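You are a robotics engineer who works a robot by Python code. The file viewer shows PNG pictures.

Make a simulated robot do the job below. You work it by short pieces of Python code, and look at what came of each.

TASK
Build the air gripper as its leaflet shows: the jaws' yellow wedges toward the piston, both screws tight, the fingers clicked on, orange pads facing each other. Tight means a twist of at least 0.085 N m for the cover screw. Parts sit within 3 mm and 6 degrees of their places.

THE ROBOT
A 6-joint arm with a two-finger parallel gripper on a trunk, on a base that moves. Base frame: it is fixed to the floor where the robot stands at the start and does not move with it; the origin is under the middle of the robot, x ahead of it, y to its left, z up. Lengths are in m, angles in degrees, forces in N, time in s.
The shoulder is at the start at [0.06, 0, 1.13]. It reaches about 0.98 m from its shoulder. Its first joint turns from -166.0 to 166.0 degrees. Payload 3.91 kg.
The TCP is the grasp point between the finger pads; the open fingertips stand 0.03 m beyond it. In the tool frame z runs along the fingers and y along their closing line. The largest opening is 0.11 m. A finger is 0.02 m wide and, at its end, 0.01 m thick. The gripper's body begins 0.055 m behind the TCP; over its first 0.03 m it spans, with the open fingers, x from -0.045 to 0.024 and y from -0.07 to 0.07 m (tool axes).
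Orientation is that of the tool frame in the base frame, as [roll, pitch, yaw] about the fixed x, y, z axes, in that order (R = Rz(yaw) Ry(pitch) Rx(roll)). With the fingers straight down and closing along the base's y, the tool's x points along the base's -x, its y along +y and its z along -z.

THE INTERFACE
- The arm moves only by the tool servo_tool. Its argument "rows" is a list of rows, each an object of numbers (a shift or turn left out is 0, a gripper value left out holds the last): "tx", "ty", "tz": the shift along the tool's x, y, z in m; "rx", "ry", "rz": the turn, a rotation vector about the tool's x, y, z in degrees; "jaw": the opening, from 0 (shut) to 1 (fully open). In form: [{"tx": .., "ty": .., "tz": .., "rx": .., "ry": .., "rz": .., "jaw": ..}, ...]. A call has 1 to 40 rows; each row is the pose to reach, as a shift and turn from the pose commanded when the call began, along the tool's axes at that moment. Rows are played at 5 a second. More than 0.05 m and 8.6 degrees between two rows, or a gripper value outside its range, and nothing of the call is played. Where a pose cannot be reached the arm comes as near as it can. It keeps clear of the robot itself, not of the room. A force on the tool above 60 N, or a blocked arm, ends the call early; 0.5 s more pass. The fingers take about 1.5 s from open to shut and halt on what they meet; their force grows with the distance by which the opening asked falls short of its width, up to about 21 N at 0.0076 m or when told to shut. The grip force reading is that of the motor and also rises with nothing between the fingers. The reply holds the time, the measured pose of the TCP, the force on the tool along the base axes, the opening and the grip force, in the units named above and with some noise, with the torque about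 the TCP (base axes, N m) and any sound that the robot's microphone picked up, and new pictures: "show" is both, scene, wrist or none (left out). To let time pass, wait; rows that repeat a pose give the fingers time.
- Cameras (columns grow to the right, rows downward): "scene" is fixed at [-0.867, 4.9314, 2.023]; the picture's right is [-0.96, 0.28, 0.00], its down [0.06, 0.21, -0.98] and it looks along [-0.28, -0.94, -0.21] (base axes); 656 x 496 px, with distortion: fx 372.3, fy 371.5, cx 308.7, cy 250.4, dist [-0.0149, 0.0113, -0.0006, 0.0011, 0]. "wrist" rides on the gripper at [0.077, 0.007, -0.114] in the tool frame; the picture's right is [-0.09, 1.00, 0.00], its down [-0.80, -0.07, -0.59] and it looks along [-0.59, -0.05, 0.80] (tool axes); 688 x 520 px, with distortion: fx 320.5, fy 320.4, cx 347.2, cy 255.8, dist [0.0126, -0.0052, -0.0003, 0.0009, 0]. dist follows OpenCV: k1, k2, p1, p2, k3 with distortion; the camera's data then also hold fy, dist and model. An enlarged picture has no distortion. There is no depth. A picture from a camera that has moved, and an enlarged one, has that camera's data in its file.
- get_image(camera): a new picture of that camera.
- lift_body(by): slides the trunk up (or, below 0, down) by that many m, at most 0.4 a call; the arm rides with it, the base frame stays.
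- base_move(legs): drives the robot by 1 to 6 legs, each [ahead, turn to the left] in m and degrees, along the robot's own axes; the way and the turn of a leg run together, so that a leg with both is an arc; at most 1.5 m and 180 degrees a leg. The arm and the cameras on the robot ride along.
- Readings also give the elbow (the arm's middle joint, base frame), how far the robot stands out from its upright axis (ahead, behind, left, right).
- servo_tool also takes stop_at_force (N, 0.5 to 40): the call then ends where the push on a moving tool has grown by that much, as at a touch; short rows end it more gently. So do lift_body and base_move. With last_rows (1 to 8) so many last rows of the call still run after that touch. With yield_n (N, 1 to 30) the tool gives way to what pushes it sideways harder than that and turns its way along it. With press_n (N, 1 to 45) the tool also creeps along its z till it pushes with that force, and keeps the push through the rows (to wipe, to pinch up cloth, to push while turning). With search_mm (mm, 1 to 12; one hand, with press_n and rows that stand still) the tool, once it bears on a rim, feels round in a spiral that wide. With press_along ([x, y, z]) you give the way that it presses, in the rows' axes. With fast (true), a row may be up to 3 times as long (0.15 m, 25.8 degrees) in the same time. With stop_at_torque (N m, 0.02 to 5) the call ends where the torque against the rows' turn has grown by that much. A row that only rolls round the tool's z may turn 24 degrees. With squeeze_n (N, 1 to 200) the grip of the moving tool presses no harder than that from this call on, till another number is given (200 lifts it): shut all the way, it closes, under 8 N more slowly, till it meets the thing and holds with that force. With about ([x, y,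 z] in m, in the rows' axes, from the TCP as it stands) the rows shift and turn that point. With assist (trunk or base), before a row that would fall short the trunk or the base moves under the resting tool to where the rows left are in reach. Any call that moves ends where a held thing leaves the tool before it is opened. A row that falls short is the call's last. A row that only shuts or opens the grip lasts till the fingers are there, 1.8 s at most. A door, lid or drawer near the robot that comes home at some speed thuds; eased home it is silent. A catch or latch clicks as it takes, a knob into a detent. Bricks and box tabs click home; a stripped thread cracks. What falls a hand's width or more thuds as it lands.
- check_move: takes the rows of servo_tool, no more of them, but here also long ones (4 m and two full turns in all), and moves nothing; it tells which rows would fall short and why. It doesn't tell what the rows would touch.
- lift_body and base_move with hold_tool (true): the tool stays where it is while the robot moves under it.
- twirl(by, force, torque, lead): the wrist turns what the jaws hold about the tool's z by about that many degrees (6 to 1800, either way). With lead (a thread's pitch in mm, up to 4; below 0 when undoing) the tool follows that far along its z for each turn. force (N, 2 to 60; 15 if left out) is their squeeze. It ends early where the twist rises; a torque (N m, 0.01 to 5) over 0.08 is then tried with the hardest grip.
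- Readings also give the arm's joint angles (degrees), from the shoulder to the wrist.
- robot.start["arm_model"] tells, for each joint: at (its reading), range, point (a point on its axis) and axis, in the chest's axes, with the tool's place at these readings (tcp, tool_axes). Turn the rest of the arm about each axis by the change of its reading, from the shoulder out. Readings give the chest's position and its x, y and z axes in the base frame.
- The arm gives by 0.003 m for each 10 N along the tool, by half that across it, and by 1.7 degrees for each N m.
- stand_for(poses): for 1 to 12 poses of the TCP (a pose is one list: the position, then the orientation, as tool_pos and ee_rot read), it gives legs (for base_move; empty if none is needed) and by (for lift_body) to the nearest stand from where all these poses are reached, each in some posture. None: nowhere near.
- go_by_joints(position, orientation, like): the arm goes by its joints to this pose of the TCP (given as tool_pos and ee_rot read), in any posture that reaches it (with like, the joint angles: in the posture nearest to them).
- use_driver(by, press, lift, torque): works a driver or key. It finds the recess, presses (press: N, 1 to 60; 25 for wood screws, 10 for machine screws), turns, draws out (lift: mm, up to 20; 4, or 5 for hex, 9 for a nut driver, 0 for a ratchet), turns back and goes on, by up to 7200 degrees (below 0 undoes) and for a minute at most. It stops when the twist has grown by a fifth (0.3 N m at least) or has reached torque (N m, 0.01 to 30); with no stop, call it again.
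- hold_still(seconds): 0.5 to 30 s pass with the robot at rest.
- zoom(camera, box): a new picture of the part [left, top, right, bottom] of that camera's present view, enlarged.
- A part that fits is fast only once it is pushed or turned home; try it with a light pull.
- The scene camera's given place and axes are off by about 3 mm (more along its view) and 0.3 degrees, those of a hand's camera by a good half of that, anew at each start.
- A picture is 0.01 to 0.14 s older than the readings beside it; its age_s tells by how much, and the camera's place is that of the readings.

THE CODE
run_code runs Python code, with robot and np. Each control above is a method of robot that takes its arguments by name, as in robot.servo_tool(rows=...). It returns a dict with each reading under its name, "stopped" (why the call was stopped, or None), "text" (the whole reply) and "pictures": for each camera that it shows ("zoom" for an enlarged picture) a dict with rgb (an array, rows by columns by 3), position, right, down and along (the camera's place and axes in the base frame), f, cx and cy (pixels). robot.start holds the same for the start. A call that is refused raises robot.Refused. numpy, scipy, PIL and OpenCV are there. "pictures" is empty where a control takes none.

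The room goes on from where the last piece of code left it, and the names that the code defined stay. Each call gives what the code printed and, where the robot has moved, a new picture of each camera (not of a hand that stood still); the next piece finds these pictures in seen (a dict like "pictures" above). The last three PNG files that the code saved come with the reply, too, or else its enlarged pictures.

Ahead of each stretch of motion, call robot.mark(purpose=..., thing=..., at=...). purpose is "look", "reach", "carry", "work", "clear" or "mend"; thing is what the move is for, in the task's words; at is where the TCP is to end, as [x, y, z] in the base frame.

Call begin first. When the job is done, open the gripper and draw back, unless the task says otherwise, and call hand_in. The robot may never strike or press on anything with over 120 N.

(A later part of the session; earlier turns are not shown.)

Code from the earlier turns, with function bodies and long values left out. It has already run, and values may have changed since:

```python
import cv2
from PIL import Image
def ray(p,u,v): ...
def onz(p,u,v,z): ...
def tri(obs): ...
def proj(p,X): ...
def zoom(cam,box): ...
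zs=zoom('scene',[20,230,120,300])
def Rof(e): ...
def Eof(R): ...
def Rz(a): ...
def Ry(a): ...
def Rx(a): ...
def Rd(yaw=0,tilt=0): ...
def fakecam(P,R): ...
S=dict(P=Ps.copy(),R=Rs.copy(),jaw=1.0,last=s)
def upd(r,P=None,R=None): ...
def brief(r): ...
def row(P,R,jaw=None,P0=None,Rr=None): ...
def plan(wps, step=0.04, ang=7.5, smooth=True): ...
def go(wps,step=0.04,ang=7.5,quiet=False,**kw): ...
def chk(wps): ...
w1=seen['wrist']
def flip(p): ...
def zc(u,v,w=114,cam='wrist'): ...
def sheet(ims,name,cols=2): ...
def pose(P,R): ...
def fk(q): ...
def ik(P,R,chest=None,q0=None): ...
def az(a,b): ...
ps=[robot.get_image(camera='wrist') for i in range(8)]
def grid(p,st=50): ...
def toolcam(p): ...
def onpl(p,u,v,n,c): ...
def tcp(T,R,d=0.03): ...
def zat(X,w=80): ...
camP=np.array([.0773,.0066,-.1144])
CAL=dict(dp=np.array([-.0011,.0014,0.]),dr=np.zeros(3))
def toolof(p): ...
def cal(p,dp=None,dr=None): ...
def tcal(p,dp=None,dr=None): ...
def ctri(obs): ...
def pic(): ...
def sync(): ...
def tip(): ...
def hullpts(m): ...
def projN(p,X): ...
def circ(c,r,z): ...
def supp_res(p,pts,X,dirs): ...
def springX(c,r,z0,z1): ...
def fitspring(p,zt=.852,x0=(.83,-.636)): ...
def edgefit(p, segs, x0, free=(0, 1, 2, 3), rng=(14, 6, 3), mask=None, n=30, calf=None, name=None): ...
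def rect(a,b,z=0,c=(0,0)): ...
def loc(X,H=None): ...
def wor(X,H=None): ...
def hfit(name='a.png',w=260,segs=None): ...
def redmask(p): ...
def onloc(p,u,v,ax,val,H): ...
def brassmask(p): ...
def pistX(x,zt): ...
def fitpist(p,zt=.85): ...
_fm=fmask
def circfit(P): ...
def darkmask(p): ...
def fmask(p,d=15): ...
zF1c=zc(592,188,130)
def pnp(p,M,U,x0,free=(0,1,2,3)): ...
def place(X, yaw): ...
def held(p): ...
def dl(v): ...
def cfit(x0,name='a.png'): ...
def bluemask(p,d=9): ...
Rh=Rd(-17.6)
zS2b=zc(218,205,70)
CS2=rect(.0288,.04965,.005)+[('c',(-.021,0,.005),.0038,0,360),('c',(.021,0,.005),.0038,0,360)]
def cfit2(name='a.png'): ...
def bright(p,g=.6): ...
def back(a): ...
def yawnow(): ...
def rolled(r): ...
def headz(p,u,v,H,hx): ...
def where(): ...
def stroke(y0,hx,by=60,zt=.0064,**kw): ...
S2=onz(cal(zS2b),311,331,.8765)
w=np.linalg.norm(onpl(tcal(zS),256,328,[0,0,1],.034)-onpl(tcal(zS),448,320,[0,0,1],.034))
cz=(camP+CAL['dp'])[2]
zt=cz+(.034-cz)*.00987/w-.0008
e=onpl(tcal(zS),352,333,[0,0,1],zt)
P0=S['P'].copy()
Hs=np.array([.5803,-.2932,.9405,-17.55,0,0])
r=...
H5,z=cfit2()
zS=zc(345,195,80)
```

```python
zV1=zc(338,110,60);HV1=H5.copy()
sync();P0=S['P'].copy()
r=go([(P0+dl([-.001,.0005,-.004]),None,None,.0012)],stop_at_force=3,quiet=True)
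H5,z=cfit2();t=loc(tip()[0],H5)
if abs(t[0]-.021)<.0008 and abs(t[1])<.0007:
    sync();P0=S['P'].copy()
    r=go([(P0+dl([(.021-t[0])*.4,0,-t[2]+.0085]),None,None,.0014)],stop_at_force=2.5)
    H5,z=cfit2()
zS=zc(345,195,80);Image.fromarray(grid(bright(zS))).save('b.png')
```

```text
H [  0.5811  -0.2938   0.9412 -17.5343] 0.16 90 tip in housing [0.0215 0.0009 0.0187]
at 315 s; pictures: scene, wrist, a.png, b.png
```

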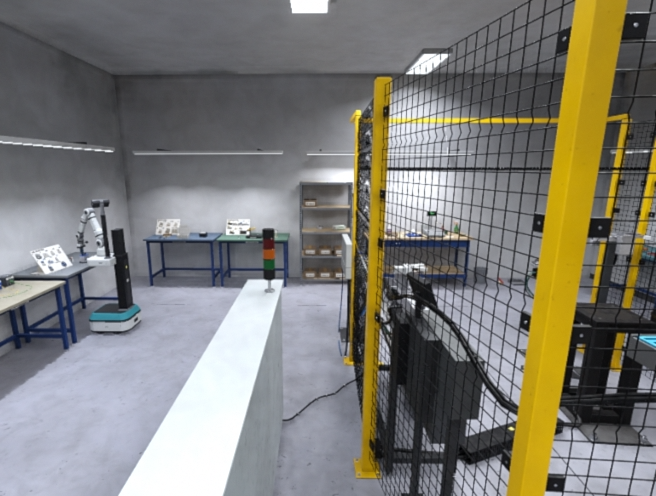

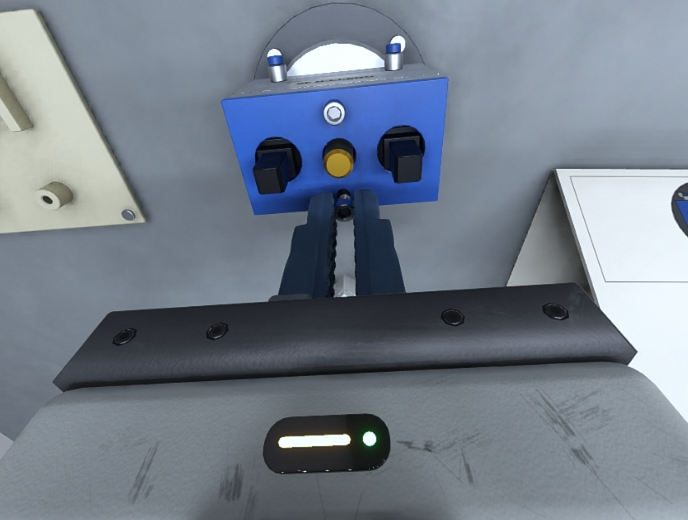

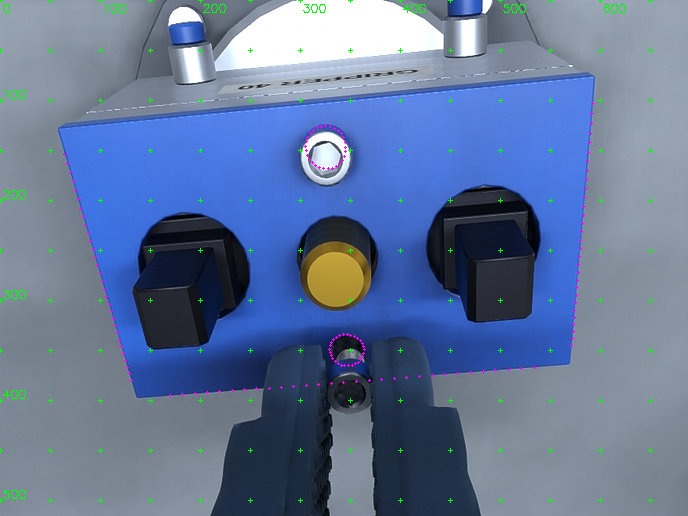

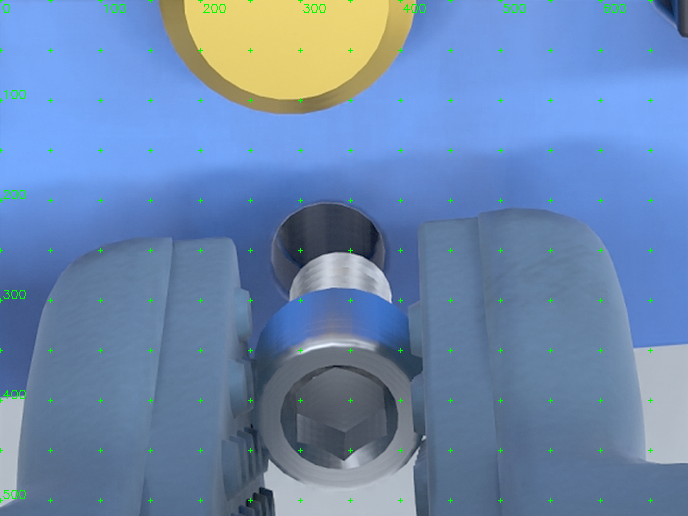

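```python
sync();P0=S['P'].copy()
r=go([(P0+dl([-.0002,-.0003,-.002]),None,None,.0012),(P0+dl([-.0002,-.0003,-.0105]),None,None,.0014)],stop_at_force=2.5)
H5,z=cfit2()
zS=zc(345,195,80);Image.fromarray(grid(bright(zS))).save('b.png')
```

```text
t 316.9 pos [0.6002, -0.2998, 0.9789] rot [179.9, -0.2, 162.6] F [0.5, 3.3, -0.9] T [0.05, -0.03, 0.0] open 0.0092 ff 13.4 stop stopped in row 9: the force on the tool changed by as much as was asked; the commanded pose now lies on the row's line, as far along as the tool got J [17.7, 18.2, 0.0, 135.0, 0.2, 26.9, -18.1]
   > joints allow a turn about the tool's z of: [190.0, -150.0]
   > stopped in row 9: the force on the tool changed by as much as was asked; the commanded pose now lies on the row's line, as far along as the tool got
H [  0.5831  -0.2929   0.9414 -17.5466] 0.04 85 tip in housing [ 0.0199 -0.      0.0086]
at 317 s; pictures: scene, wrist, a.png, b.png
```

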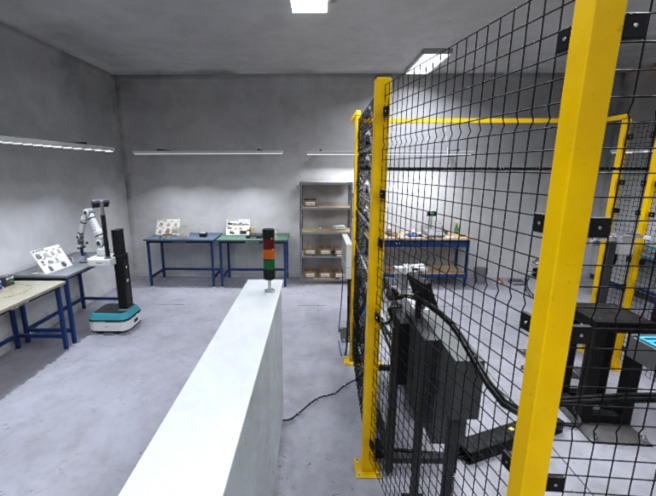

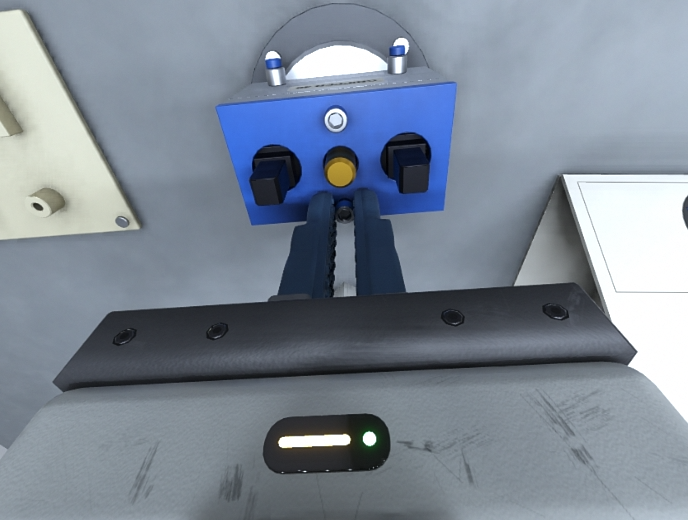

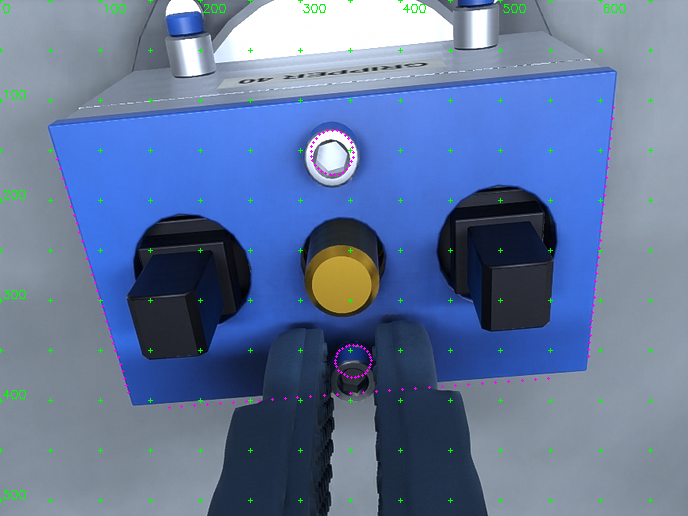

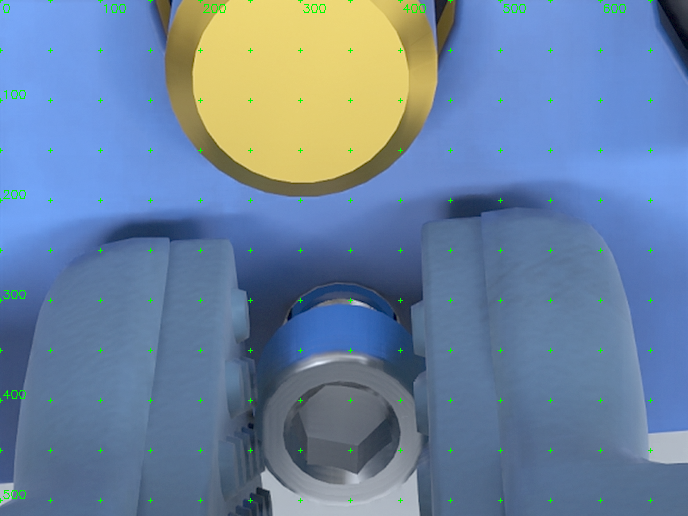

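```python
CS3=rect(.029,.05,.0047)
def where(name=None):
    z=zat(wor([0,0,0]),300);m=_fm(z)|(cv2.dilate(brassmask(z),np.ones((9,9),np.uint8))>0)
    H,e,n=edgefit(z,CS2[1:4],[.5808,-.2933,.9408,-17.55],mask=m,rng=(22,8,3),name=name);return loc(tip()[0],H),H
print(where())
robot.mark(purpose='work',thing='second screw',at=list(tcp(wor([.021,0,.0065],Hs),Rh)))
def turn(a,tq,close=True,sq=15):
    n=int(np.ceil(a/20.1));rows=([dict(jaw=0)] if close else [])+[dict(rz=a*(i+1)/n) for i in range(n)]
    r=robot.servo_tool(rows=rows,stop_at_torque=tq,squeeze_n=sq);upd(r);return r
def ret(hx,zt,y0=12.4):
    t,H=where();a=y0-yawnow();n=int(np.ceil(abs(a)/23.9))
    c=np.array([hx-t[0],-t[1],zt-t[2]]);c[:2]=np.where(np.abs(c[:2])>.0009,c[:2]*.4,0);c=np.clip(c,-.0015,.0015)
    c[2]=0 if abs(c[2])<.0006 else c[2]*.7
    v=Rof(S['last']['ee_rot']).T@dl(c)
    rows=[dict(jaw=.14)]+[dict(rz=-a*(i+1)/n,tx=v[0]*(i+1)/n,ty=v[1]*(i+1)/n,tz=v[2]*(i+1)/n) for i in range(n)]
    r=robot.servo_tool(rows=rows,**(dict(fast=True) if c.any() else {}));upd(r);return r,t
r=turn(29,.08,close=False);brief(r);tot=29
for i in range(8):
    if r['stopped']:break
    r,t=ret(.0213,.007)
    if r['stopped'] or np.linalg.norm(r['wrist_force'])>4: brief(r);break
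    if i==1: zV2=zat(wor([-.021,0,.011],Hs),60);HV2=where()[1]
    r=turn(60,.08);tot+=60;print(r['time_s'],t,round(yawnow(),1),r['opening'],r['wrist_force'],r['wrist_torque'],r['stopped'])
    if i==1: zV3=zat(wor([-.021,0,.011],Hs),60);HV3=where()[1]
print(where('a.png'))
sheet([grid(zV2),grid(zV3),grid(bright(zc(345,205,80)))],'b.png')
```

```text
(array([ 0.0211, -0.    ,  0.0086]), array([  0.58192997,  -0.29252116,   0.94135141, -17.4990101 ,
         0.        ,   0.        ]))
t 317.7 pos [0.6003, -0.2997, 0.9788] rot [-179.9, -0.2, 133.7] F [0.6, 3.1, -1.6] T [0.09, 0.0, 0.04] open 0.0092 ff 13.0 stop None J [17.6, 18.3, 0.0, 135.0, -0.1, 26.9, 11.2]
   > joints allow a turn about the tool's z of: [160.0, -180.0]
321.2 [0.0211 0.0001 0.0085] -47.8 0.0089 [1.3, 2.4, 0.6] [0.08, -0.03, 0.0] None
324.8 [0.0209 0.0003 0.0073] -47.5 0.0089 [0.2, 2.9, 3.4] [0.1, -0.01, 0.02] None
328.4 [0.0208 0.0003 0.0091] -47.7 0.0092 [0.3, 3.0, 0.1] [0.05, -0.06, 0.0] None
331.6 [0.0213 0.0001 0.0072] -47.7 0.0091 [1.5, 3.9, -0.6] [0.1, -0.06, 0.03] None
335.0 [0.0213 0.0001 0.0067] -47.6 0.0087 [1.5, 3.6, 1.4] [0.08, -0.01, 0.0] None
338.1 [0.0206 0.0005 0.0071] -47.5 0.009 [-2.4, 1.1, 0.6] [0.04, 0.04, 0.03] None
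341.3 [0.0214 0.0002 0.0072] -47.8 0.009 [0.6, 2.8, 3.6] [0.08, 0.0, 0.03] None
344.9 [ 0.0218 -0.0003  0.0074] -47.7 0.0092 [-1.1, 3.8, 4.2] [0.1, -0.01, 0.0] None
(array([0.0204, 0.0006, 0.0082]), array([  0.57993353,  -0.29330573,   0.94140497, -17.63579675,
         0.        ,   0.        ]))
at 345 s; pictures: scene, wrist, a.png, b.png
```

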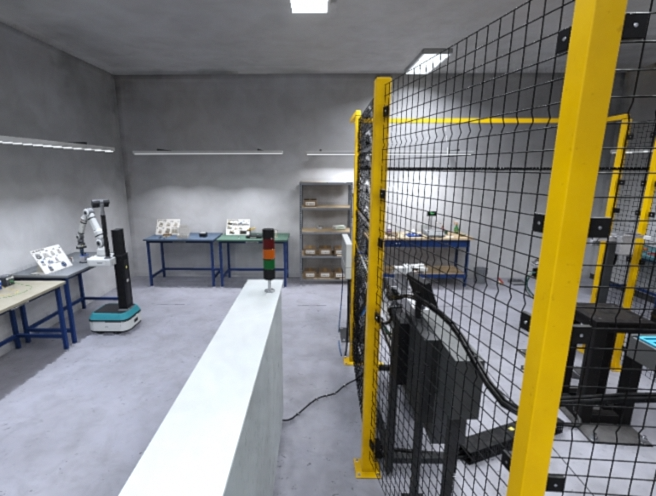

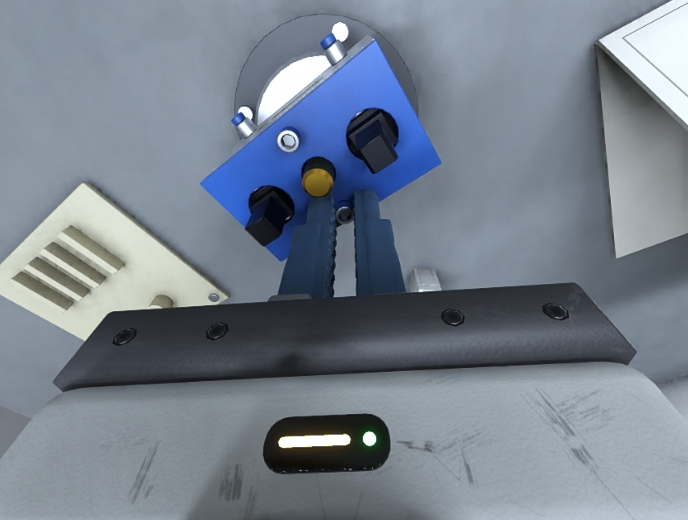

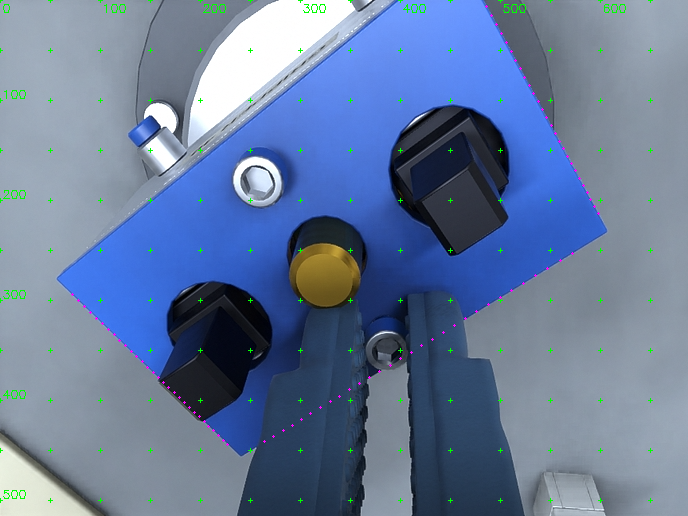

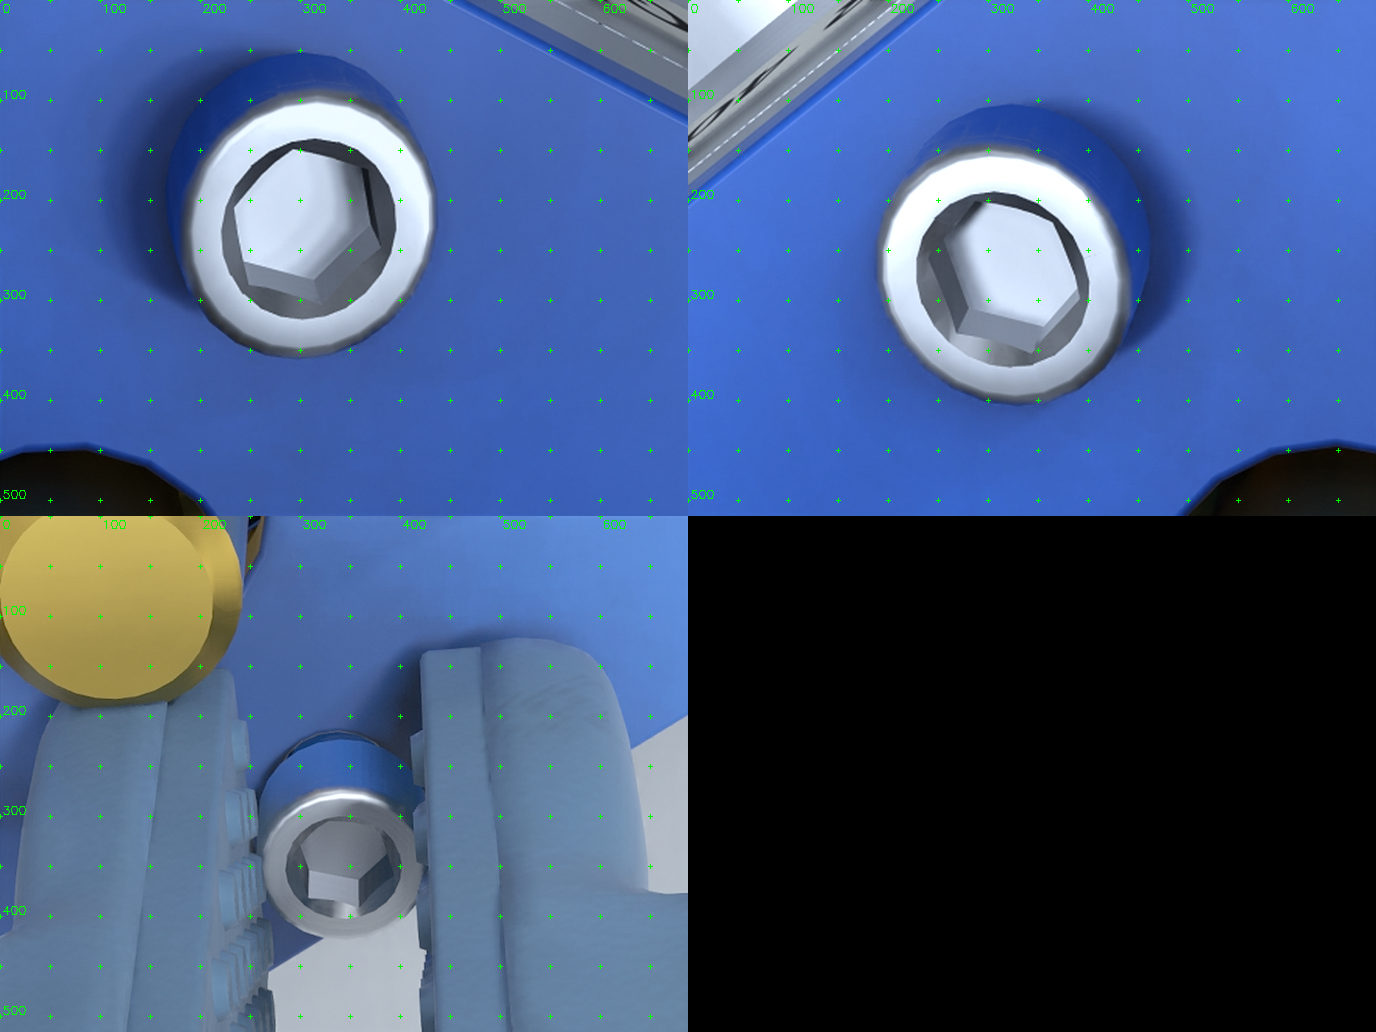

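```python
def inH(p,H):
    c=cal(p);Rm=Rz(H[3]).T;d=dict(c);d.update(position=Rm@(c['position']-H[:3]),right=Rm@c['right'],down=Rm@c['down'],along=Rm@c['along']);return d
print('screw 1 head',tri([(inH(zV2,HV2),309,229),(inH(zV3,HV3),314.5,279.5)]))
def ret(hx,zt,y0=12.4,extra=(0,0,0)):
    t,H=where();a=y0-yawnow();n=int(np.ceil(abs(a)/23.9))
    c=np.array([hx-t[0],-t[1],zt-t[2]]);c[:2]=np.where(np.abs(c[:2])>.0011,c[:2]*.4,0);c=np.clip(c,-.0015,.0015)
    c[2]=0 if abs(c[2])<.0006 else c[2]*.7
    c=c+extra;v=Rof(S['last']['ee_rot']).T@dl(c)
    rows=[dict(jaw=.14)]+[dict(rz=-a*(i+1)/n,tx=v[0]*(i+1)/n,ty=v[1]*(i+1)/n,tz=v[2]*(i+1)/n) for i in range(n)]
    r=robot.servo_tool(rows=rows,**(dict(fast=True) if c.any() else {}));upd(r);return r,t
for i in range(24):
    r,t=ret(.0213,.0068,extra=(0,.0003*(i==0),0))
    if r['stopped'] or np.linalg.norm(r['wrist_force'])>4: brief(r);break
    r=turn(60,.065);tot+=12.4-yawnow();print(r['time_s'],t,round(yawnow(),1),r['opening'],r['wrist_force'],r['wrist_torque'],r['stopped'])
    if r['stopped']:break
print(tot,where('a.png'))
Image.fromarray(grid(bright(zc(345,205,80)))).save('b.png')
```

```text
screw 1 head (array([-0.02017007,  0.00010114,  0.01103438]), [0.0001, 0.0001])
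348.6 [0.0204 0.0006 0.0082] -47.8 0.0093 [1.0, 3.6, -0.2] [0.06, 0.0, 0.01] None
351.7 [0.021  0.0003 0.0062] -47.4 0.009 [0.5, 3.2, 0.6] [0.02, -0.02, -0.03] None
354.8 [0.0204 0.0006 0.0065] -47.6 0.009 [1.1, 3.3, 1.3] [0.13, 0.0, 0.0] None
358.2 [0.0209 0.0003 0.0063] -47.4 0.0089 [-0.1, 0.1, 0.5] [0.0, 0.02, 0.0] None
361.4 [0.0214 0.0001 0.0064] -47.8 0.009 [-0.2, 0.9, 0.7] [0.01, 0.0, 0.01] None
364.5 [0.0212 0.0001 0.0056] -47.5 0.0088 [2.3, -0.1, -0.1] [-0.06, -0.04, -0.02] None
367.9 [0.0213 0.0001 0.0067] -47.8 0.0093 [2.9, 1.5, 0.5] [0.08, -0.04, 0.01] None
371.5 [0.0209 0.0002 0.0073] -47.6 0.0089 [0.6, 2.6, 0.1] [0.06, -0.01, 0.0] None
374.7 [0.0208 0.0003 0.007 ] -47.4 0.0088 [0.8, 2.7, 0.4] [0.09, 0.01, -0.01] None
377.8 [0.0209 0.0004 0.0069] -47.8 0.0083 [-1.1, -0.7, 1.2] [0.01, 0.04, -0.02] None
381.5 [0.0212 0.0002 0.0075] -47.2 0.009 [1.6, -0.7, -0.5] [-0.01, -0.03, -0.01] None
384.9 [0.0212 0.0001 0.0061] -48.0 0.0078 [1.6, 2.5, 0.0] [0.1, -0.06, -0.01] None
388.7 [0.0202 0.0008 0.0089] -47.4 0.0079 [-0.5, 0.2, 0.6] [0.0, 0.0, -0.05] None
391.9 [0.0208 0.0003 0.0069] -47.8 0.0077 [2.7, -0.1, 0.5] [-0.01, -0.06, 0.04] None
395.0 [ 0.0217 -0.0002  0.0068] -47.5 0.0078 [2.7, -1.3, 0.0] [-0.03, -0.1, 0.0] None
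398.2 [0.0214 0.0001 0.0067] -20.5 0.0082 [-1.1, -1.4, 0.0] [0.01, 0.01, -0.03] stopped in row 4: the torque grew by the amount asked; the commanded pose is now the measured one
1441.9000000000003 (array([0.0202, 0.0001, 0.0075]), array([  0.58106777,  -0.2925307 ,   0.94172328, -17.51723462,
         0.        ,   0.        ]))
at 398 s; pictures: scene, wrist, a.png, b.png
```

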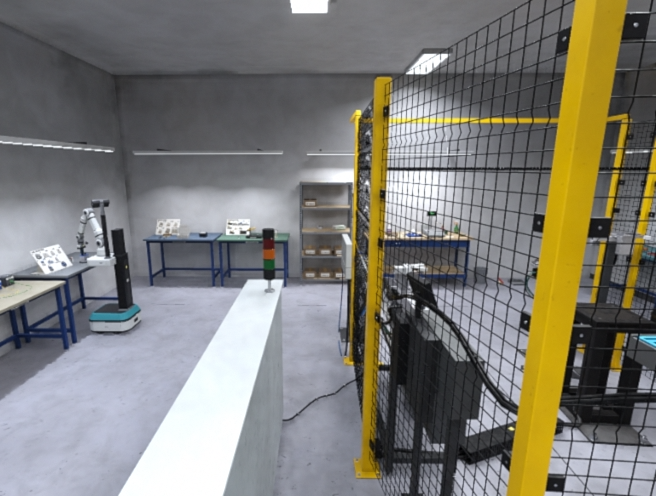

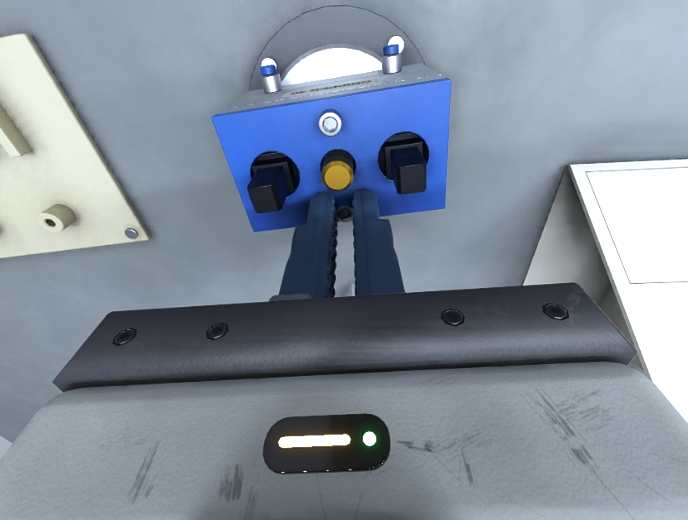

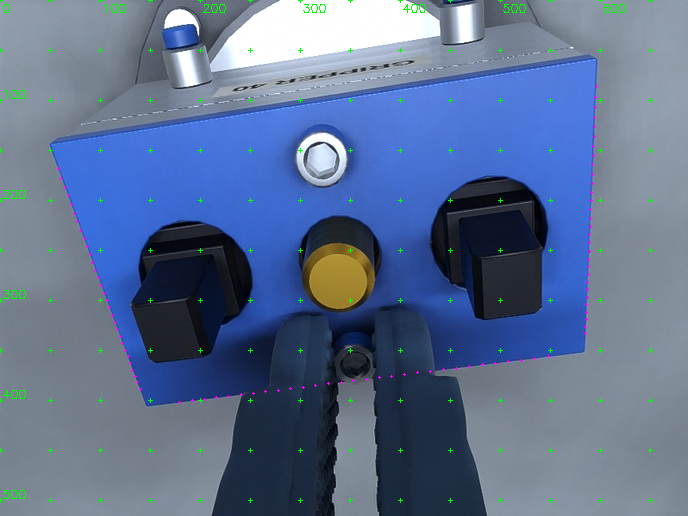

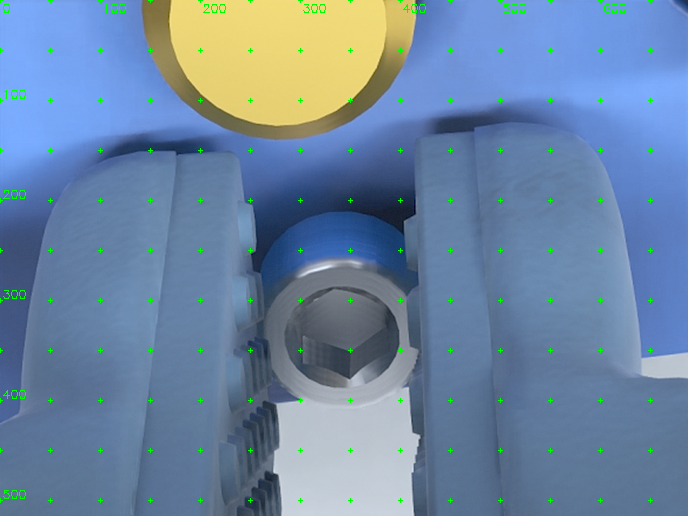

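```python
za=zc(345,210,50)
r=robot.servo_tool(rows=[dict(jaw=0)]+[dict(rz=a) for a in (5,15,26)],stop_at_torque=0.16,squeeze_n=200);upd(r);brief(r)
zb=zc(345,210,50);sheet([grid(bright(za)),grid(bright(zb))],'a.png');print(where()[0])
```

```text
t 399.7 pos [0.6004, -0.2991, 0.9784] rot [179.8, -0.3, 133.7] F [1.1, 4.4, 1.4] T [0.13, -0.03, 0.07] open 0.0087 ff 21.0 stop None J [17.6, 18.4, 0.0, 135.2, 0.3, 26.7, 10.7]
   > joints allow a turn about the tool's z of: [160.0, -180.0]
[0.0202 0.0006 0.0074]
at 400 s; pictures: scene, wrist, a.png
```

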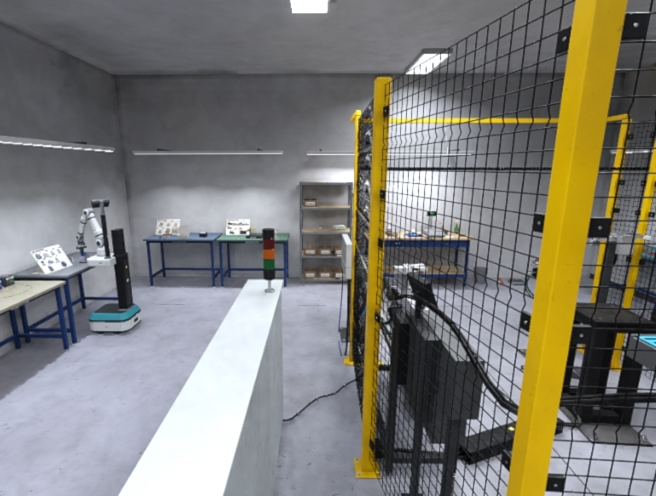

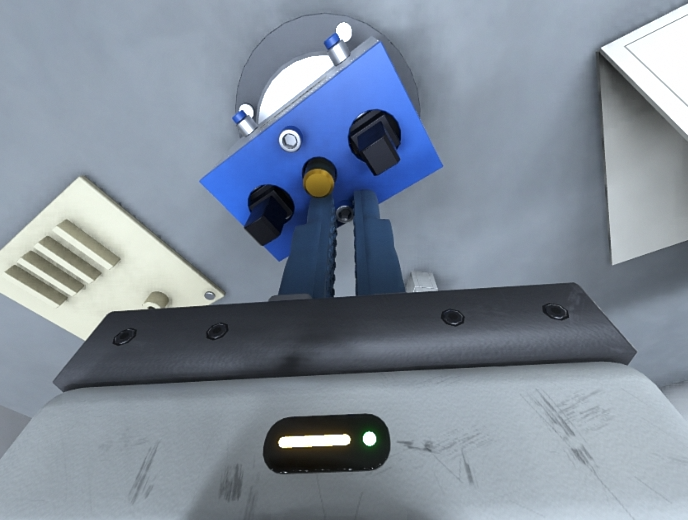

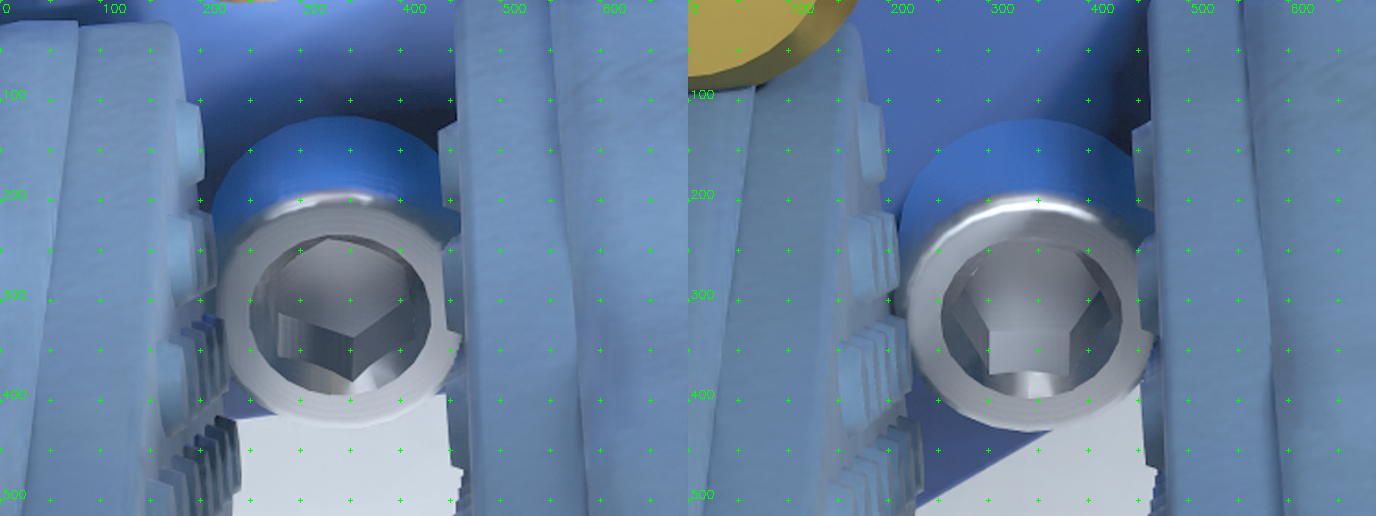

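```python
r,t=ret(.0215,.0064,y0=11,extra=(0,.0002,0));print(where()[0])
r=robot.servo_tool(rows=[dict(jaw=0)],squeeze_n=200);upd(r);brief(r)
za=zc(345,210,50);Ha=where()[1]
r=robot.servo_tool(rows=[dict(rz=a) for a in (5,15,28,41,54)],stop_at_torque=0.11);upd(r);brief(r)
zb=zc(345,210,50);sheet([grid(bright(za)),grid(bright(zb))],'a.png');print(where()[0])
```

```text
[ 0.0213 -0.0002  0.0067]
t 402.6 pos [0.6001, -0.2985, 0.9775] rot [179.9, -0.2, -169.2] F [0.9, -0.3, 0.8] T [0.0, 0.02, 0.01] open 0.0086 ff 20.8 stop None J [17.4, 18.5, 0.0, 135.0, -0.2, 26.7, -45.7]
   > mean force: [-0.35, 1.09, 0.11]
   > joints allow a turn about the tool's z of: [220.0, -120.0]
t 404.5 pos [0.6002, -0.2983, 0.9763] rot [-179.9, -0.2, 151.7] F [0.3, 0.3, 0.5] T [0.02, -0.04, 0.03] open 0.0079 ff 20.9 stop stopped in row 5: the torque grew by the amount asked; the commanded pose is now the measured one J [17.6, 18.4, 0.0, 135.1, 0.0, 26.6, -7.0]
   > joints allow a turn about the tool's z of: [180.0, -160.0]
   > stopped in row 5: the torque grew by the amount asked; the commanded pose is now the measured one
[0.021  0.0001 0.007 ]
at 405 s; pictures: scene, wrist, a.png
```

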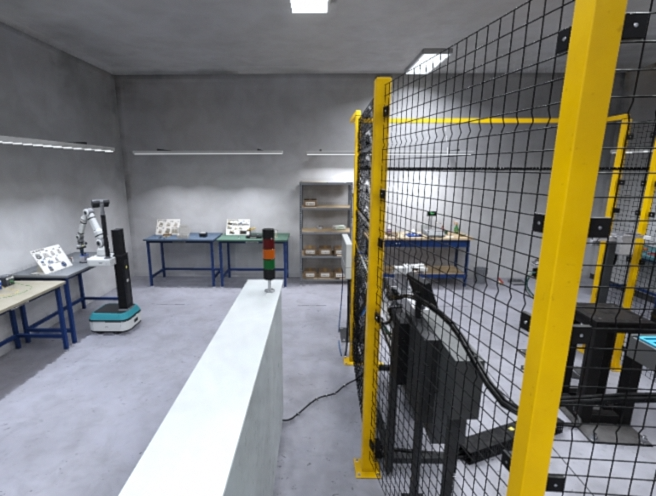

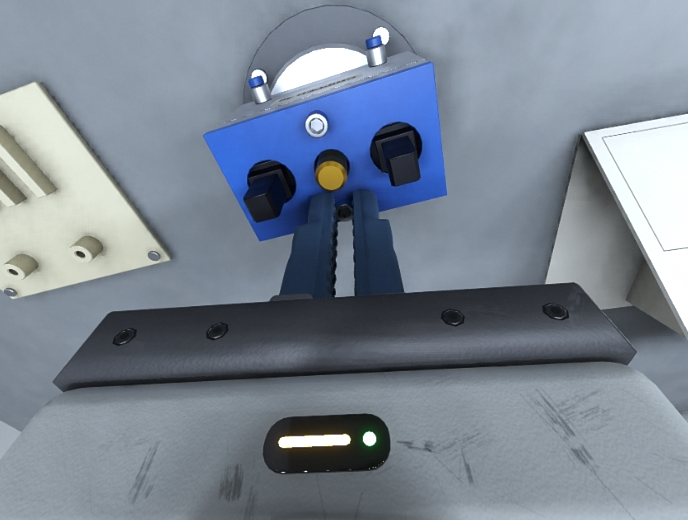

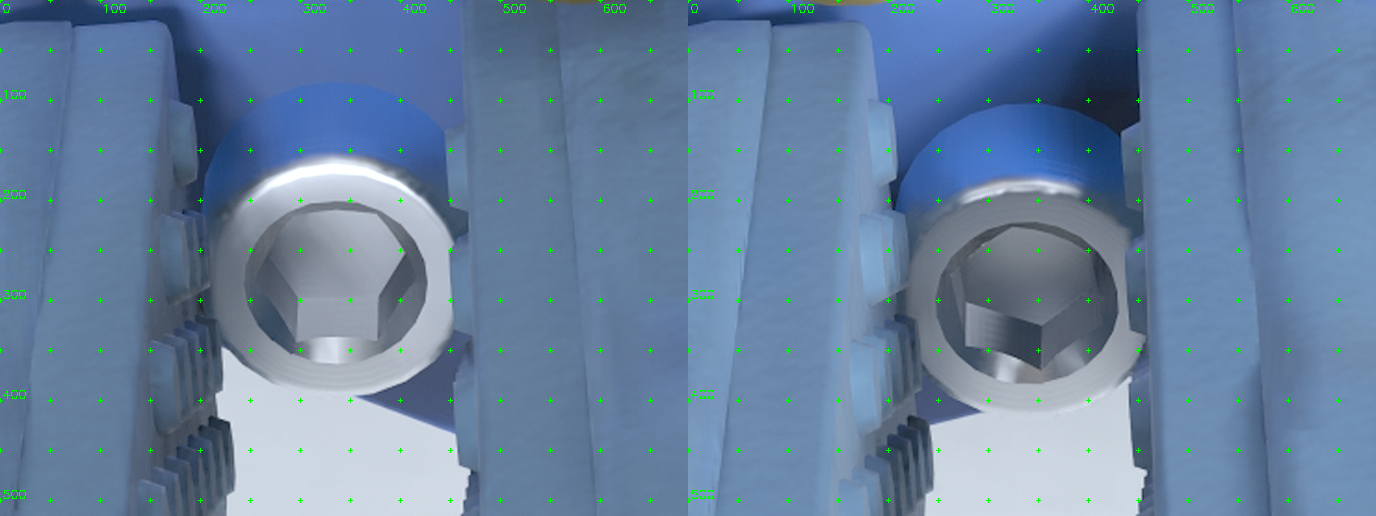

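```python
Hb=where()[1];print('screw 2 head',tri([(inH(za,Ha),336,283),(inH(zb,Hb),339,303)]))
robot.mark(purpose='clear',thing='second screw',at=list(tcp(wor([.024,0,.05]),Rh)))
r=robot.servo_tool(rows=[dict(jaw=.15)]);upd(r);S['jaw']=.15
sync();P0=S['P'].copy()
r=go([(P0+dl([.003,0,.04]),Rd(-17.6),None,.005)],stop_at_torque=.02)
print(where('a.png'))
p=cal(zF1c);A,B=[onz(p,u,v,.85) for u,v in [(73,210),(199,97)]];print(A,B,az(A,B),np.linalg.norm(A-B))
F1=np.array([*((A+B)/2+Rz(az(A,B))@[0,-.0102,0]),az(A,B),0,0]);print(F1)
print('socket top',onloc(zF1c,154,275,1,.0102,F1),'step',onloc(zF1c,180,295,1,.0102,F1),'blade top',onloc(zF1c,411,338,1,.0095,F1),onloc(zF1c,477,286,1,.0095,F1),'pad',onloc(zF1c,413,195,1,.0095,F1),onloc(zF1c,520,259,1,.0095,F1),'walls',onloc(zF1c,96,189,1,.0102,F1),onloc(zF1c,173,119,1,.0102,F1))
print([onloc(zF1c,u,v,2,.063,F1) for u,v in [(411,338),(477,286),(571,374),(503,423)]])
```

```text
screw 2 head (array([2.13636916e-02, 7.68502822e-05, 1.16456452e-02]), [0.0001, 0.0001])
t 407.3 pos [0.6027, -0.2986, 1.0165] rot [-179.9, 0.0, 162.4] F [-0.8, -0.8, -0.9] T [0.02, -0.01, -0.01] open 0.0169 ff 0.0 stop None J [17.2, 13.1, 0.0, 133.5, -0.1, 33.5, -17.3]
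   > joints allow a turn about the tool's z of: [190.0, -150.0]
(array([0.0233, 0.0011, 0.0469]), array([  0.58064803,  -0.29320987,   0.94158376, -17.62711035,
         0.        ,   0.        ]))
[ 0.7224771  -0.35363392  0.85      ] [ 0.74043186 -0.3423775   0.85      ] 32.08493109134028 0.0211915121213548
[ 0.73687247 -0.35664778  0.85       32.08493109  0.          0.        ]
socket top [-0.0104  0.0102  0.0229] step [-0.0103  0.0102  0.0294] blade top [0.0016 0.0095 0.0602] [0.0097 0.0095 0.06  ] pad [0.0142 0.0095 0.0419] [0.0143 0.0095 0.0608] walls [-0.0066  0.0102 -0.0001] [ 0.0065  0.0102 -0.0002]
[array([0.0013, 0.0124, 0.063 ]), array([0.0093, 0.0126, 0.063 ]), array([ 0.0097, -0.008 ,  0.063 ]), array([ 0.0015, -0.008 ,  0.063 ])]
at 407 s; pictures: scene, wrist, a.png
```

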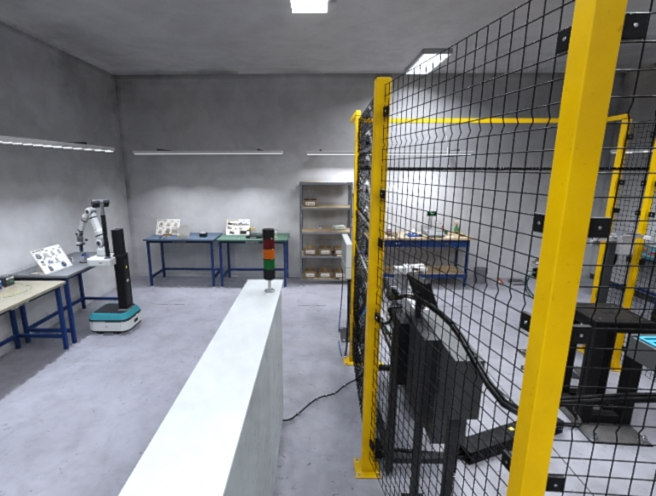

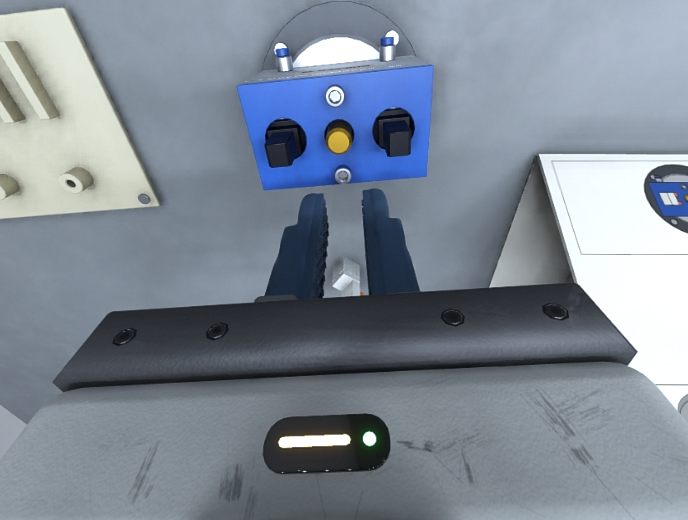

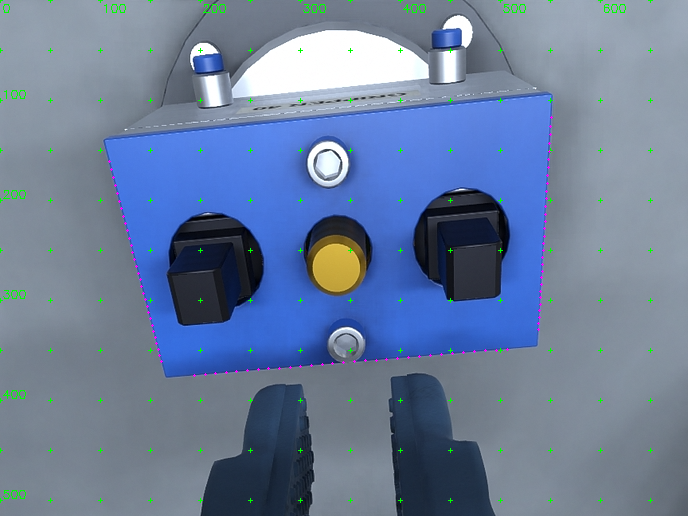

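```python
w2=ps[0]['pictures']['wrist'];print('leaflet corner',ctri([(w1,399,238),(w2,668,107)]),tri([(w1,399,238),(zs,252,116)]),'stand',onz(cal(w1),381,127,.85))
sync();Rf=Rd(F1[3])
robot.mark(purpose='reach',thing='first finger',at=list(tcp(wor([0,0,.02],F1),Rf)))
r=go([(tcp([.70,-.345,.98],Rd(22)),Rd(22),0.31),(tcp(wor([0,0,.10],F1),Rf),Rf,0.33,.025),(tcp(wor([0,0,.068],F1),Rf),Rf,0.33,.01)]);print(tip())
zF=zc(345,175,130);Image.fromarray(grid(zF)).save('a.png')
```

```text
leaflet corner (array([ 0.82101255, -0.21292033,  1.1171716 ]), [0.0006, 0.0006]) (array([ 0.82057888, -0.21347719,  1.11790405]), [0.0005, 0.0005]) stand [ 0.86535202 -0.22902652  0.85      ]
t 410.2 pos [0.7381, -0.3575, 0.9479] rot [-179.8, -0.2, -147.5] F [0.2, 0.3, -0.5] T [0.03, 0.04, 0.0] open 0.0372 ff 0.1 stop None J [13.9, 35.5, 0.0, 109.4, -0.4, 35.1, -63.8]
   > joints allow a turn about the tool's z of: [230.0, -110.0]
(array([ 0.7379, -0.3571,  0.9181]), array([-1.7989e+02, -6.0000e-02, -1.4759e+02]))
at 410 s; pictures: scene, wrist, a.png
```

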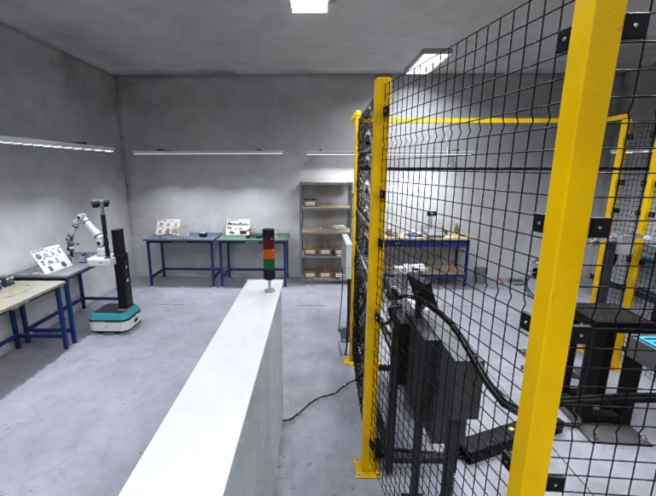

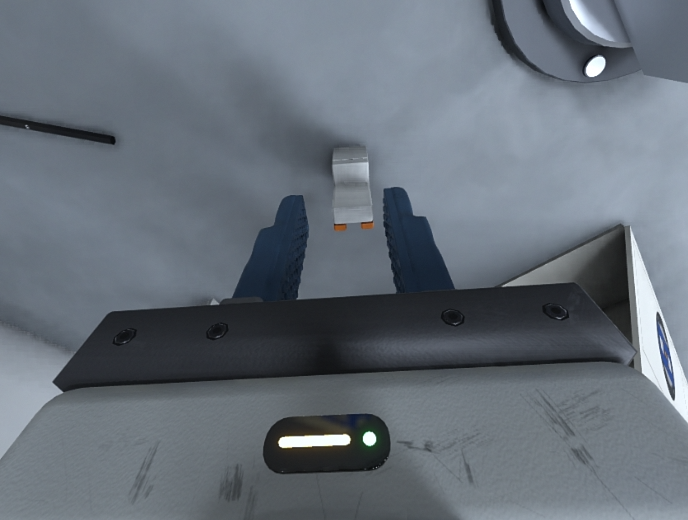

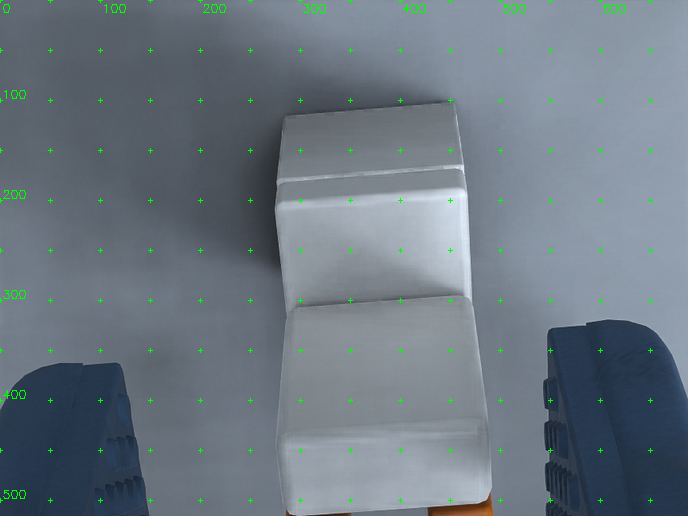

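```python
p=cal(zF);A,B=[onz(p,u,v,.85) for u,v in [(283,116),(456,101)]];print(A,B,az(A,B)-90,np.linalg.norm(A-B))
F1=np.array([*((A+B)/2+Rz(az(A,B)-90)@[.0104,0,0]),az(A,B)-90,0,0]);print(F1)
print([onloc(zF,u,v,0,-.0104,F1) for u,v in [(277,182),(463,166),(275,208),(467,192)]],[onloc(zF,u,v,2,.06,F1) for u,v in [(278,438),(489,421),(287,514),(491,500)]])
sync();Rf=Rd(F1[3])
r=go([(tcp(wor([0,-.0007,.055],F1),Rf),Rf,None,.007),(tcp(wor([0,-.0007,.016],F1),Rf),Rf,0.28,.01)]);print(tip(),loc(tip()[0],F1))
r=go([(S['P'],None,0.0)],squeeze_n=7.5);print(tip())
zF=zc(345,235,170);Image.fromarray(grid(zF)).save('a.png')
```

```text
[ 0.73499793 -0.36730933  0.85      ] [ 0.72357034 -0.349319    0.85      ] 32.42400849994206 0.021312951263776844
[ 0.73806281 -0.35273789  0.85       32.4240085   0.          0.        ]
[array([-0.0104, -0.0105,  0.0229]), array([-0.0104,  0.0104,  0.0229]), array([-0.0104, -0.0104,  0.0309]), array([-0.0104,  0.0104,  0.0309])] [array([ 0.0021, -0.0103,  0.06  ]), array([0.002 , 0.0106, 0.06  ]), array([ 0.0108, -0.0104,  0.06  ]), array([0.0109, 0.0104, 0.06  ])]
t 411.8 pos [0.7379, -0.3546, 0.8956] rot [-179.9, -0.2, -147.5] F [0.6, 0.2, -0.2] T [0.02, 0.0, 0.01] open 0.0312 ff 0.1 stop None J [13.5, 41.2, 0.0, 109.7, -0.5, 29.1, -63.3]
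   > joints allow a turn about the tool's z of: [230.0, -110.0]
(array([ 0.7377, -0.3543,  0.8664]), array([-179.89,   -0.22, -147.69])) [-0.0011 -0.0011  0.0164]
t 413.1 pos [0.7371, -0.3556, 0.8953] rot [-179.9, -0.2, -147.5] F [-0.1, 0.2, 0.7] T [-0.03, 0.0, 0.0] open 0.021 ff 6.8 stop None J [13.5, 41.4, 0.0, 109.5, -0.5, 29.1, -63.3]
   > mean force: [-0.02, -0.07, 0.04]
   > joints allow a turn about the tool's z of: [230.0, -110.0]
(array([ 0.7385, -0.3544,  0.8649]), array([-179.99,   -0.19, -147.59]))
at 413 s; pictures: scene, wrist, a.png
```

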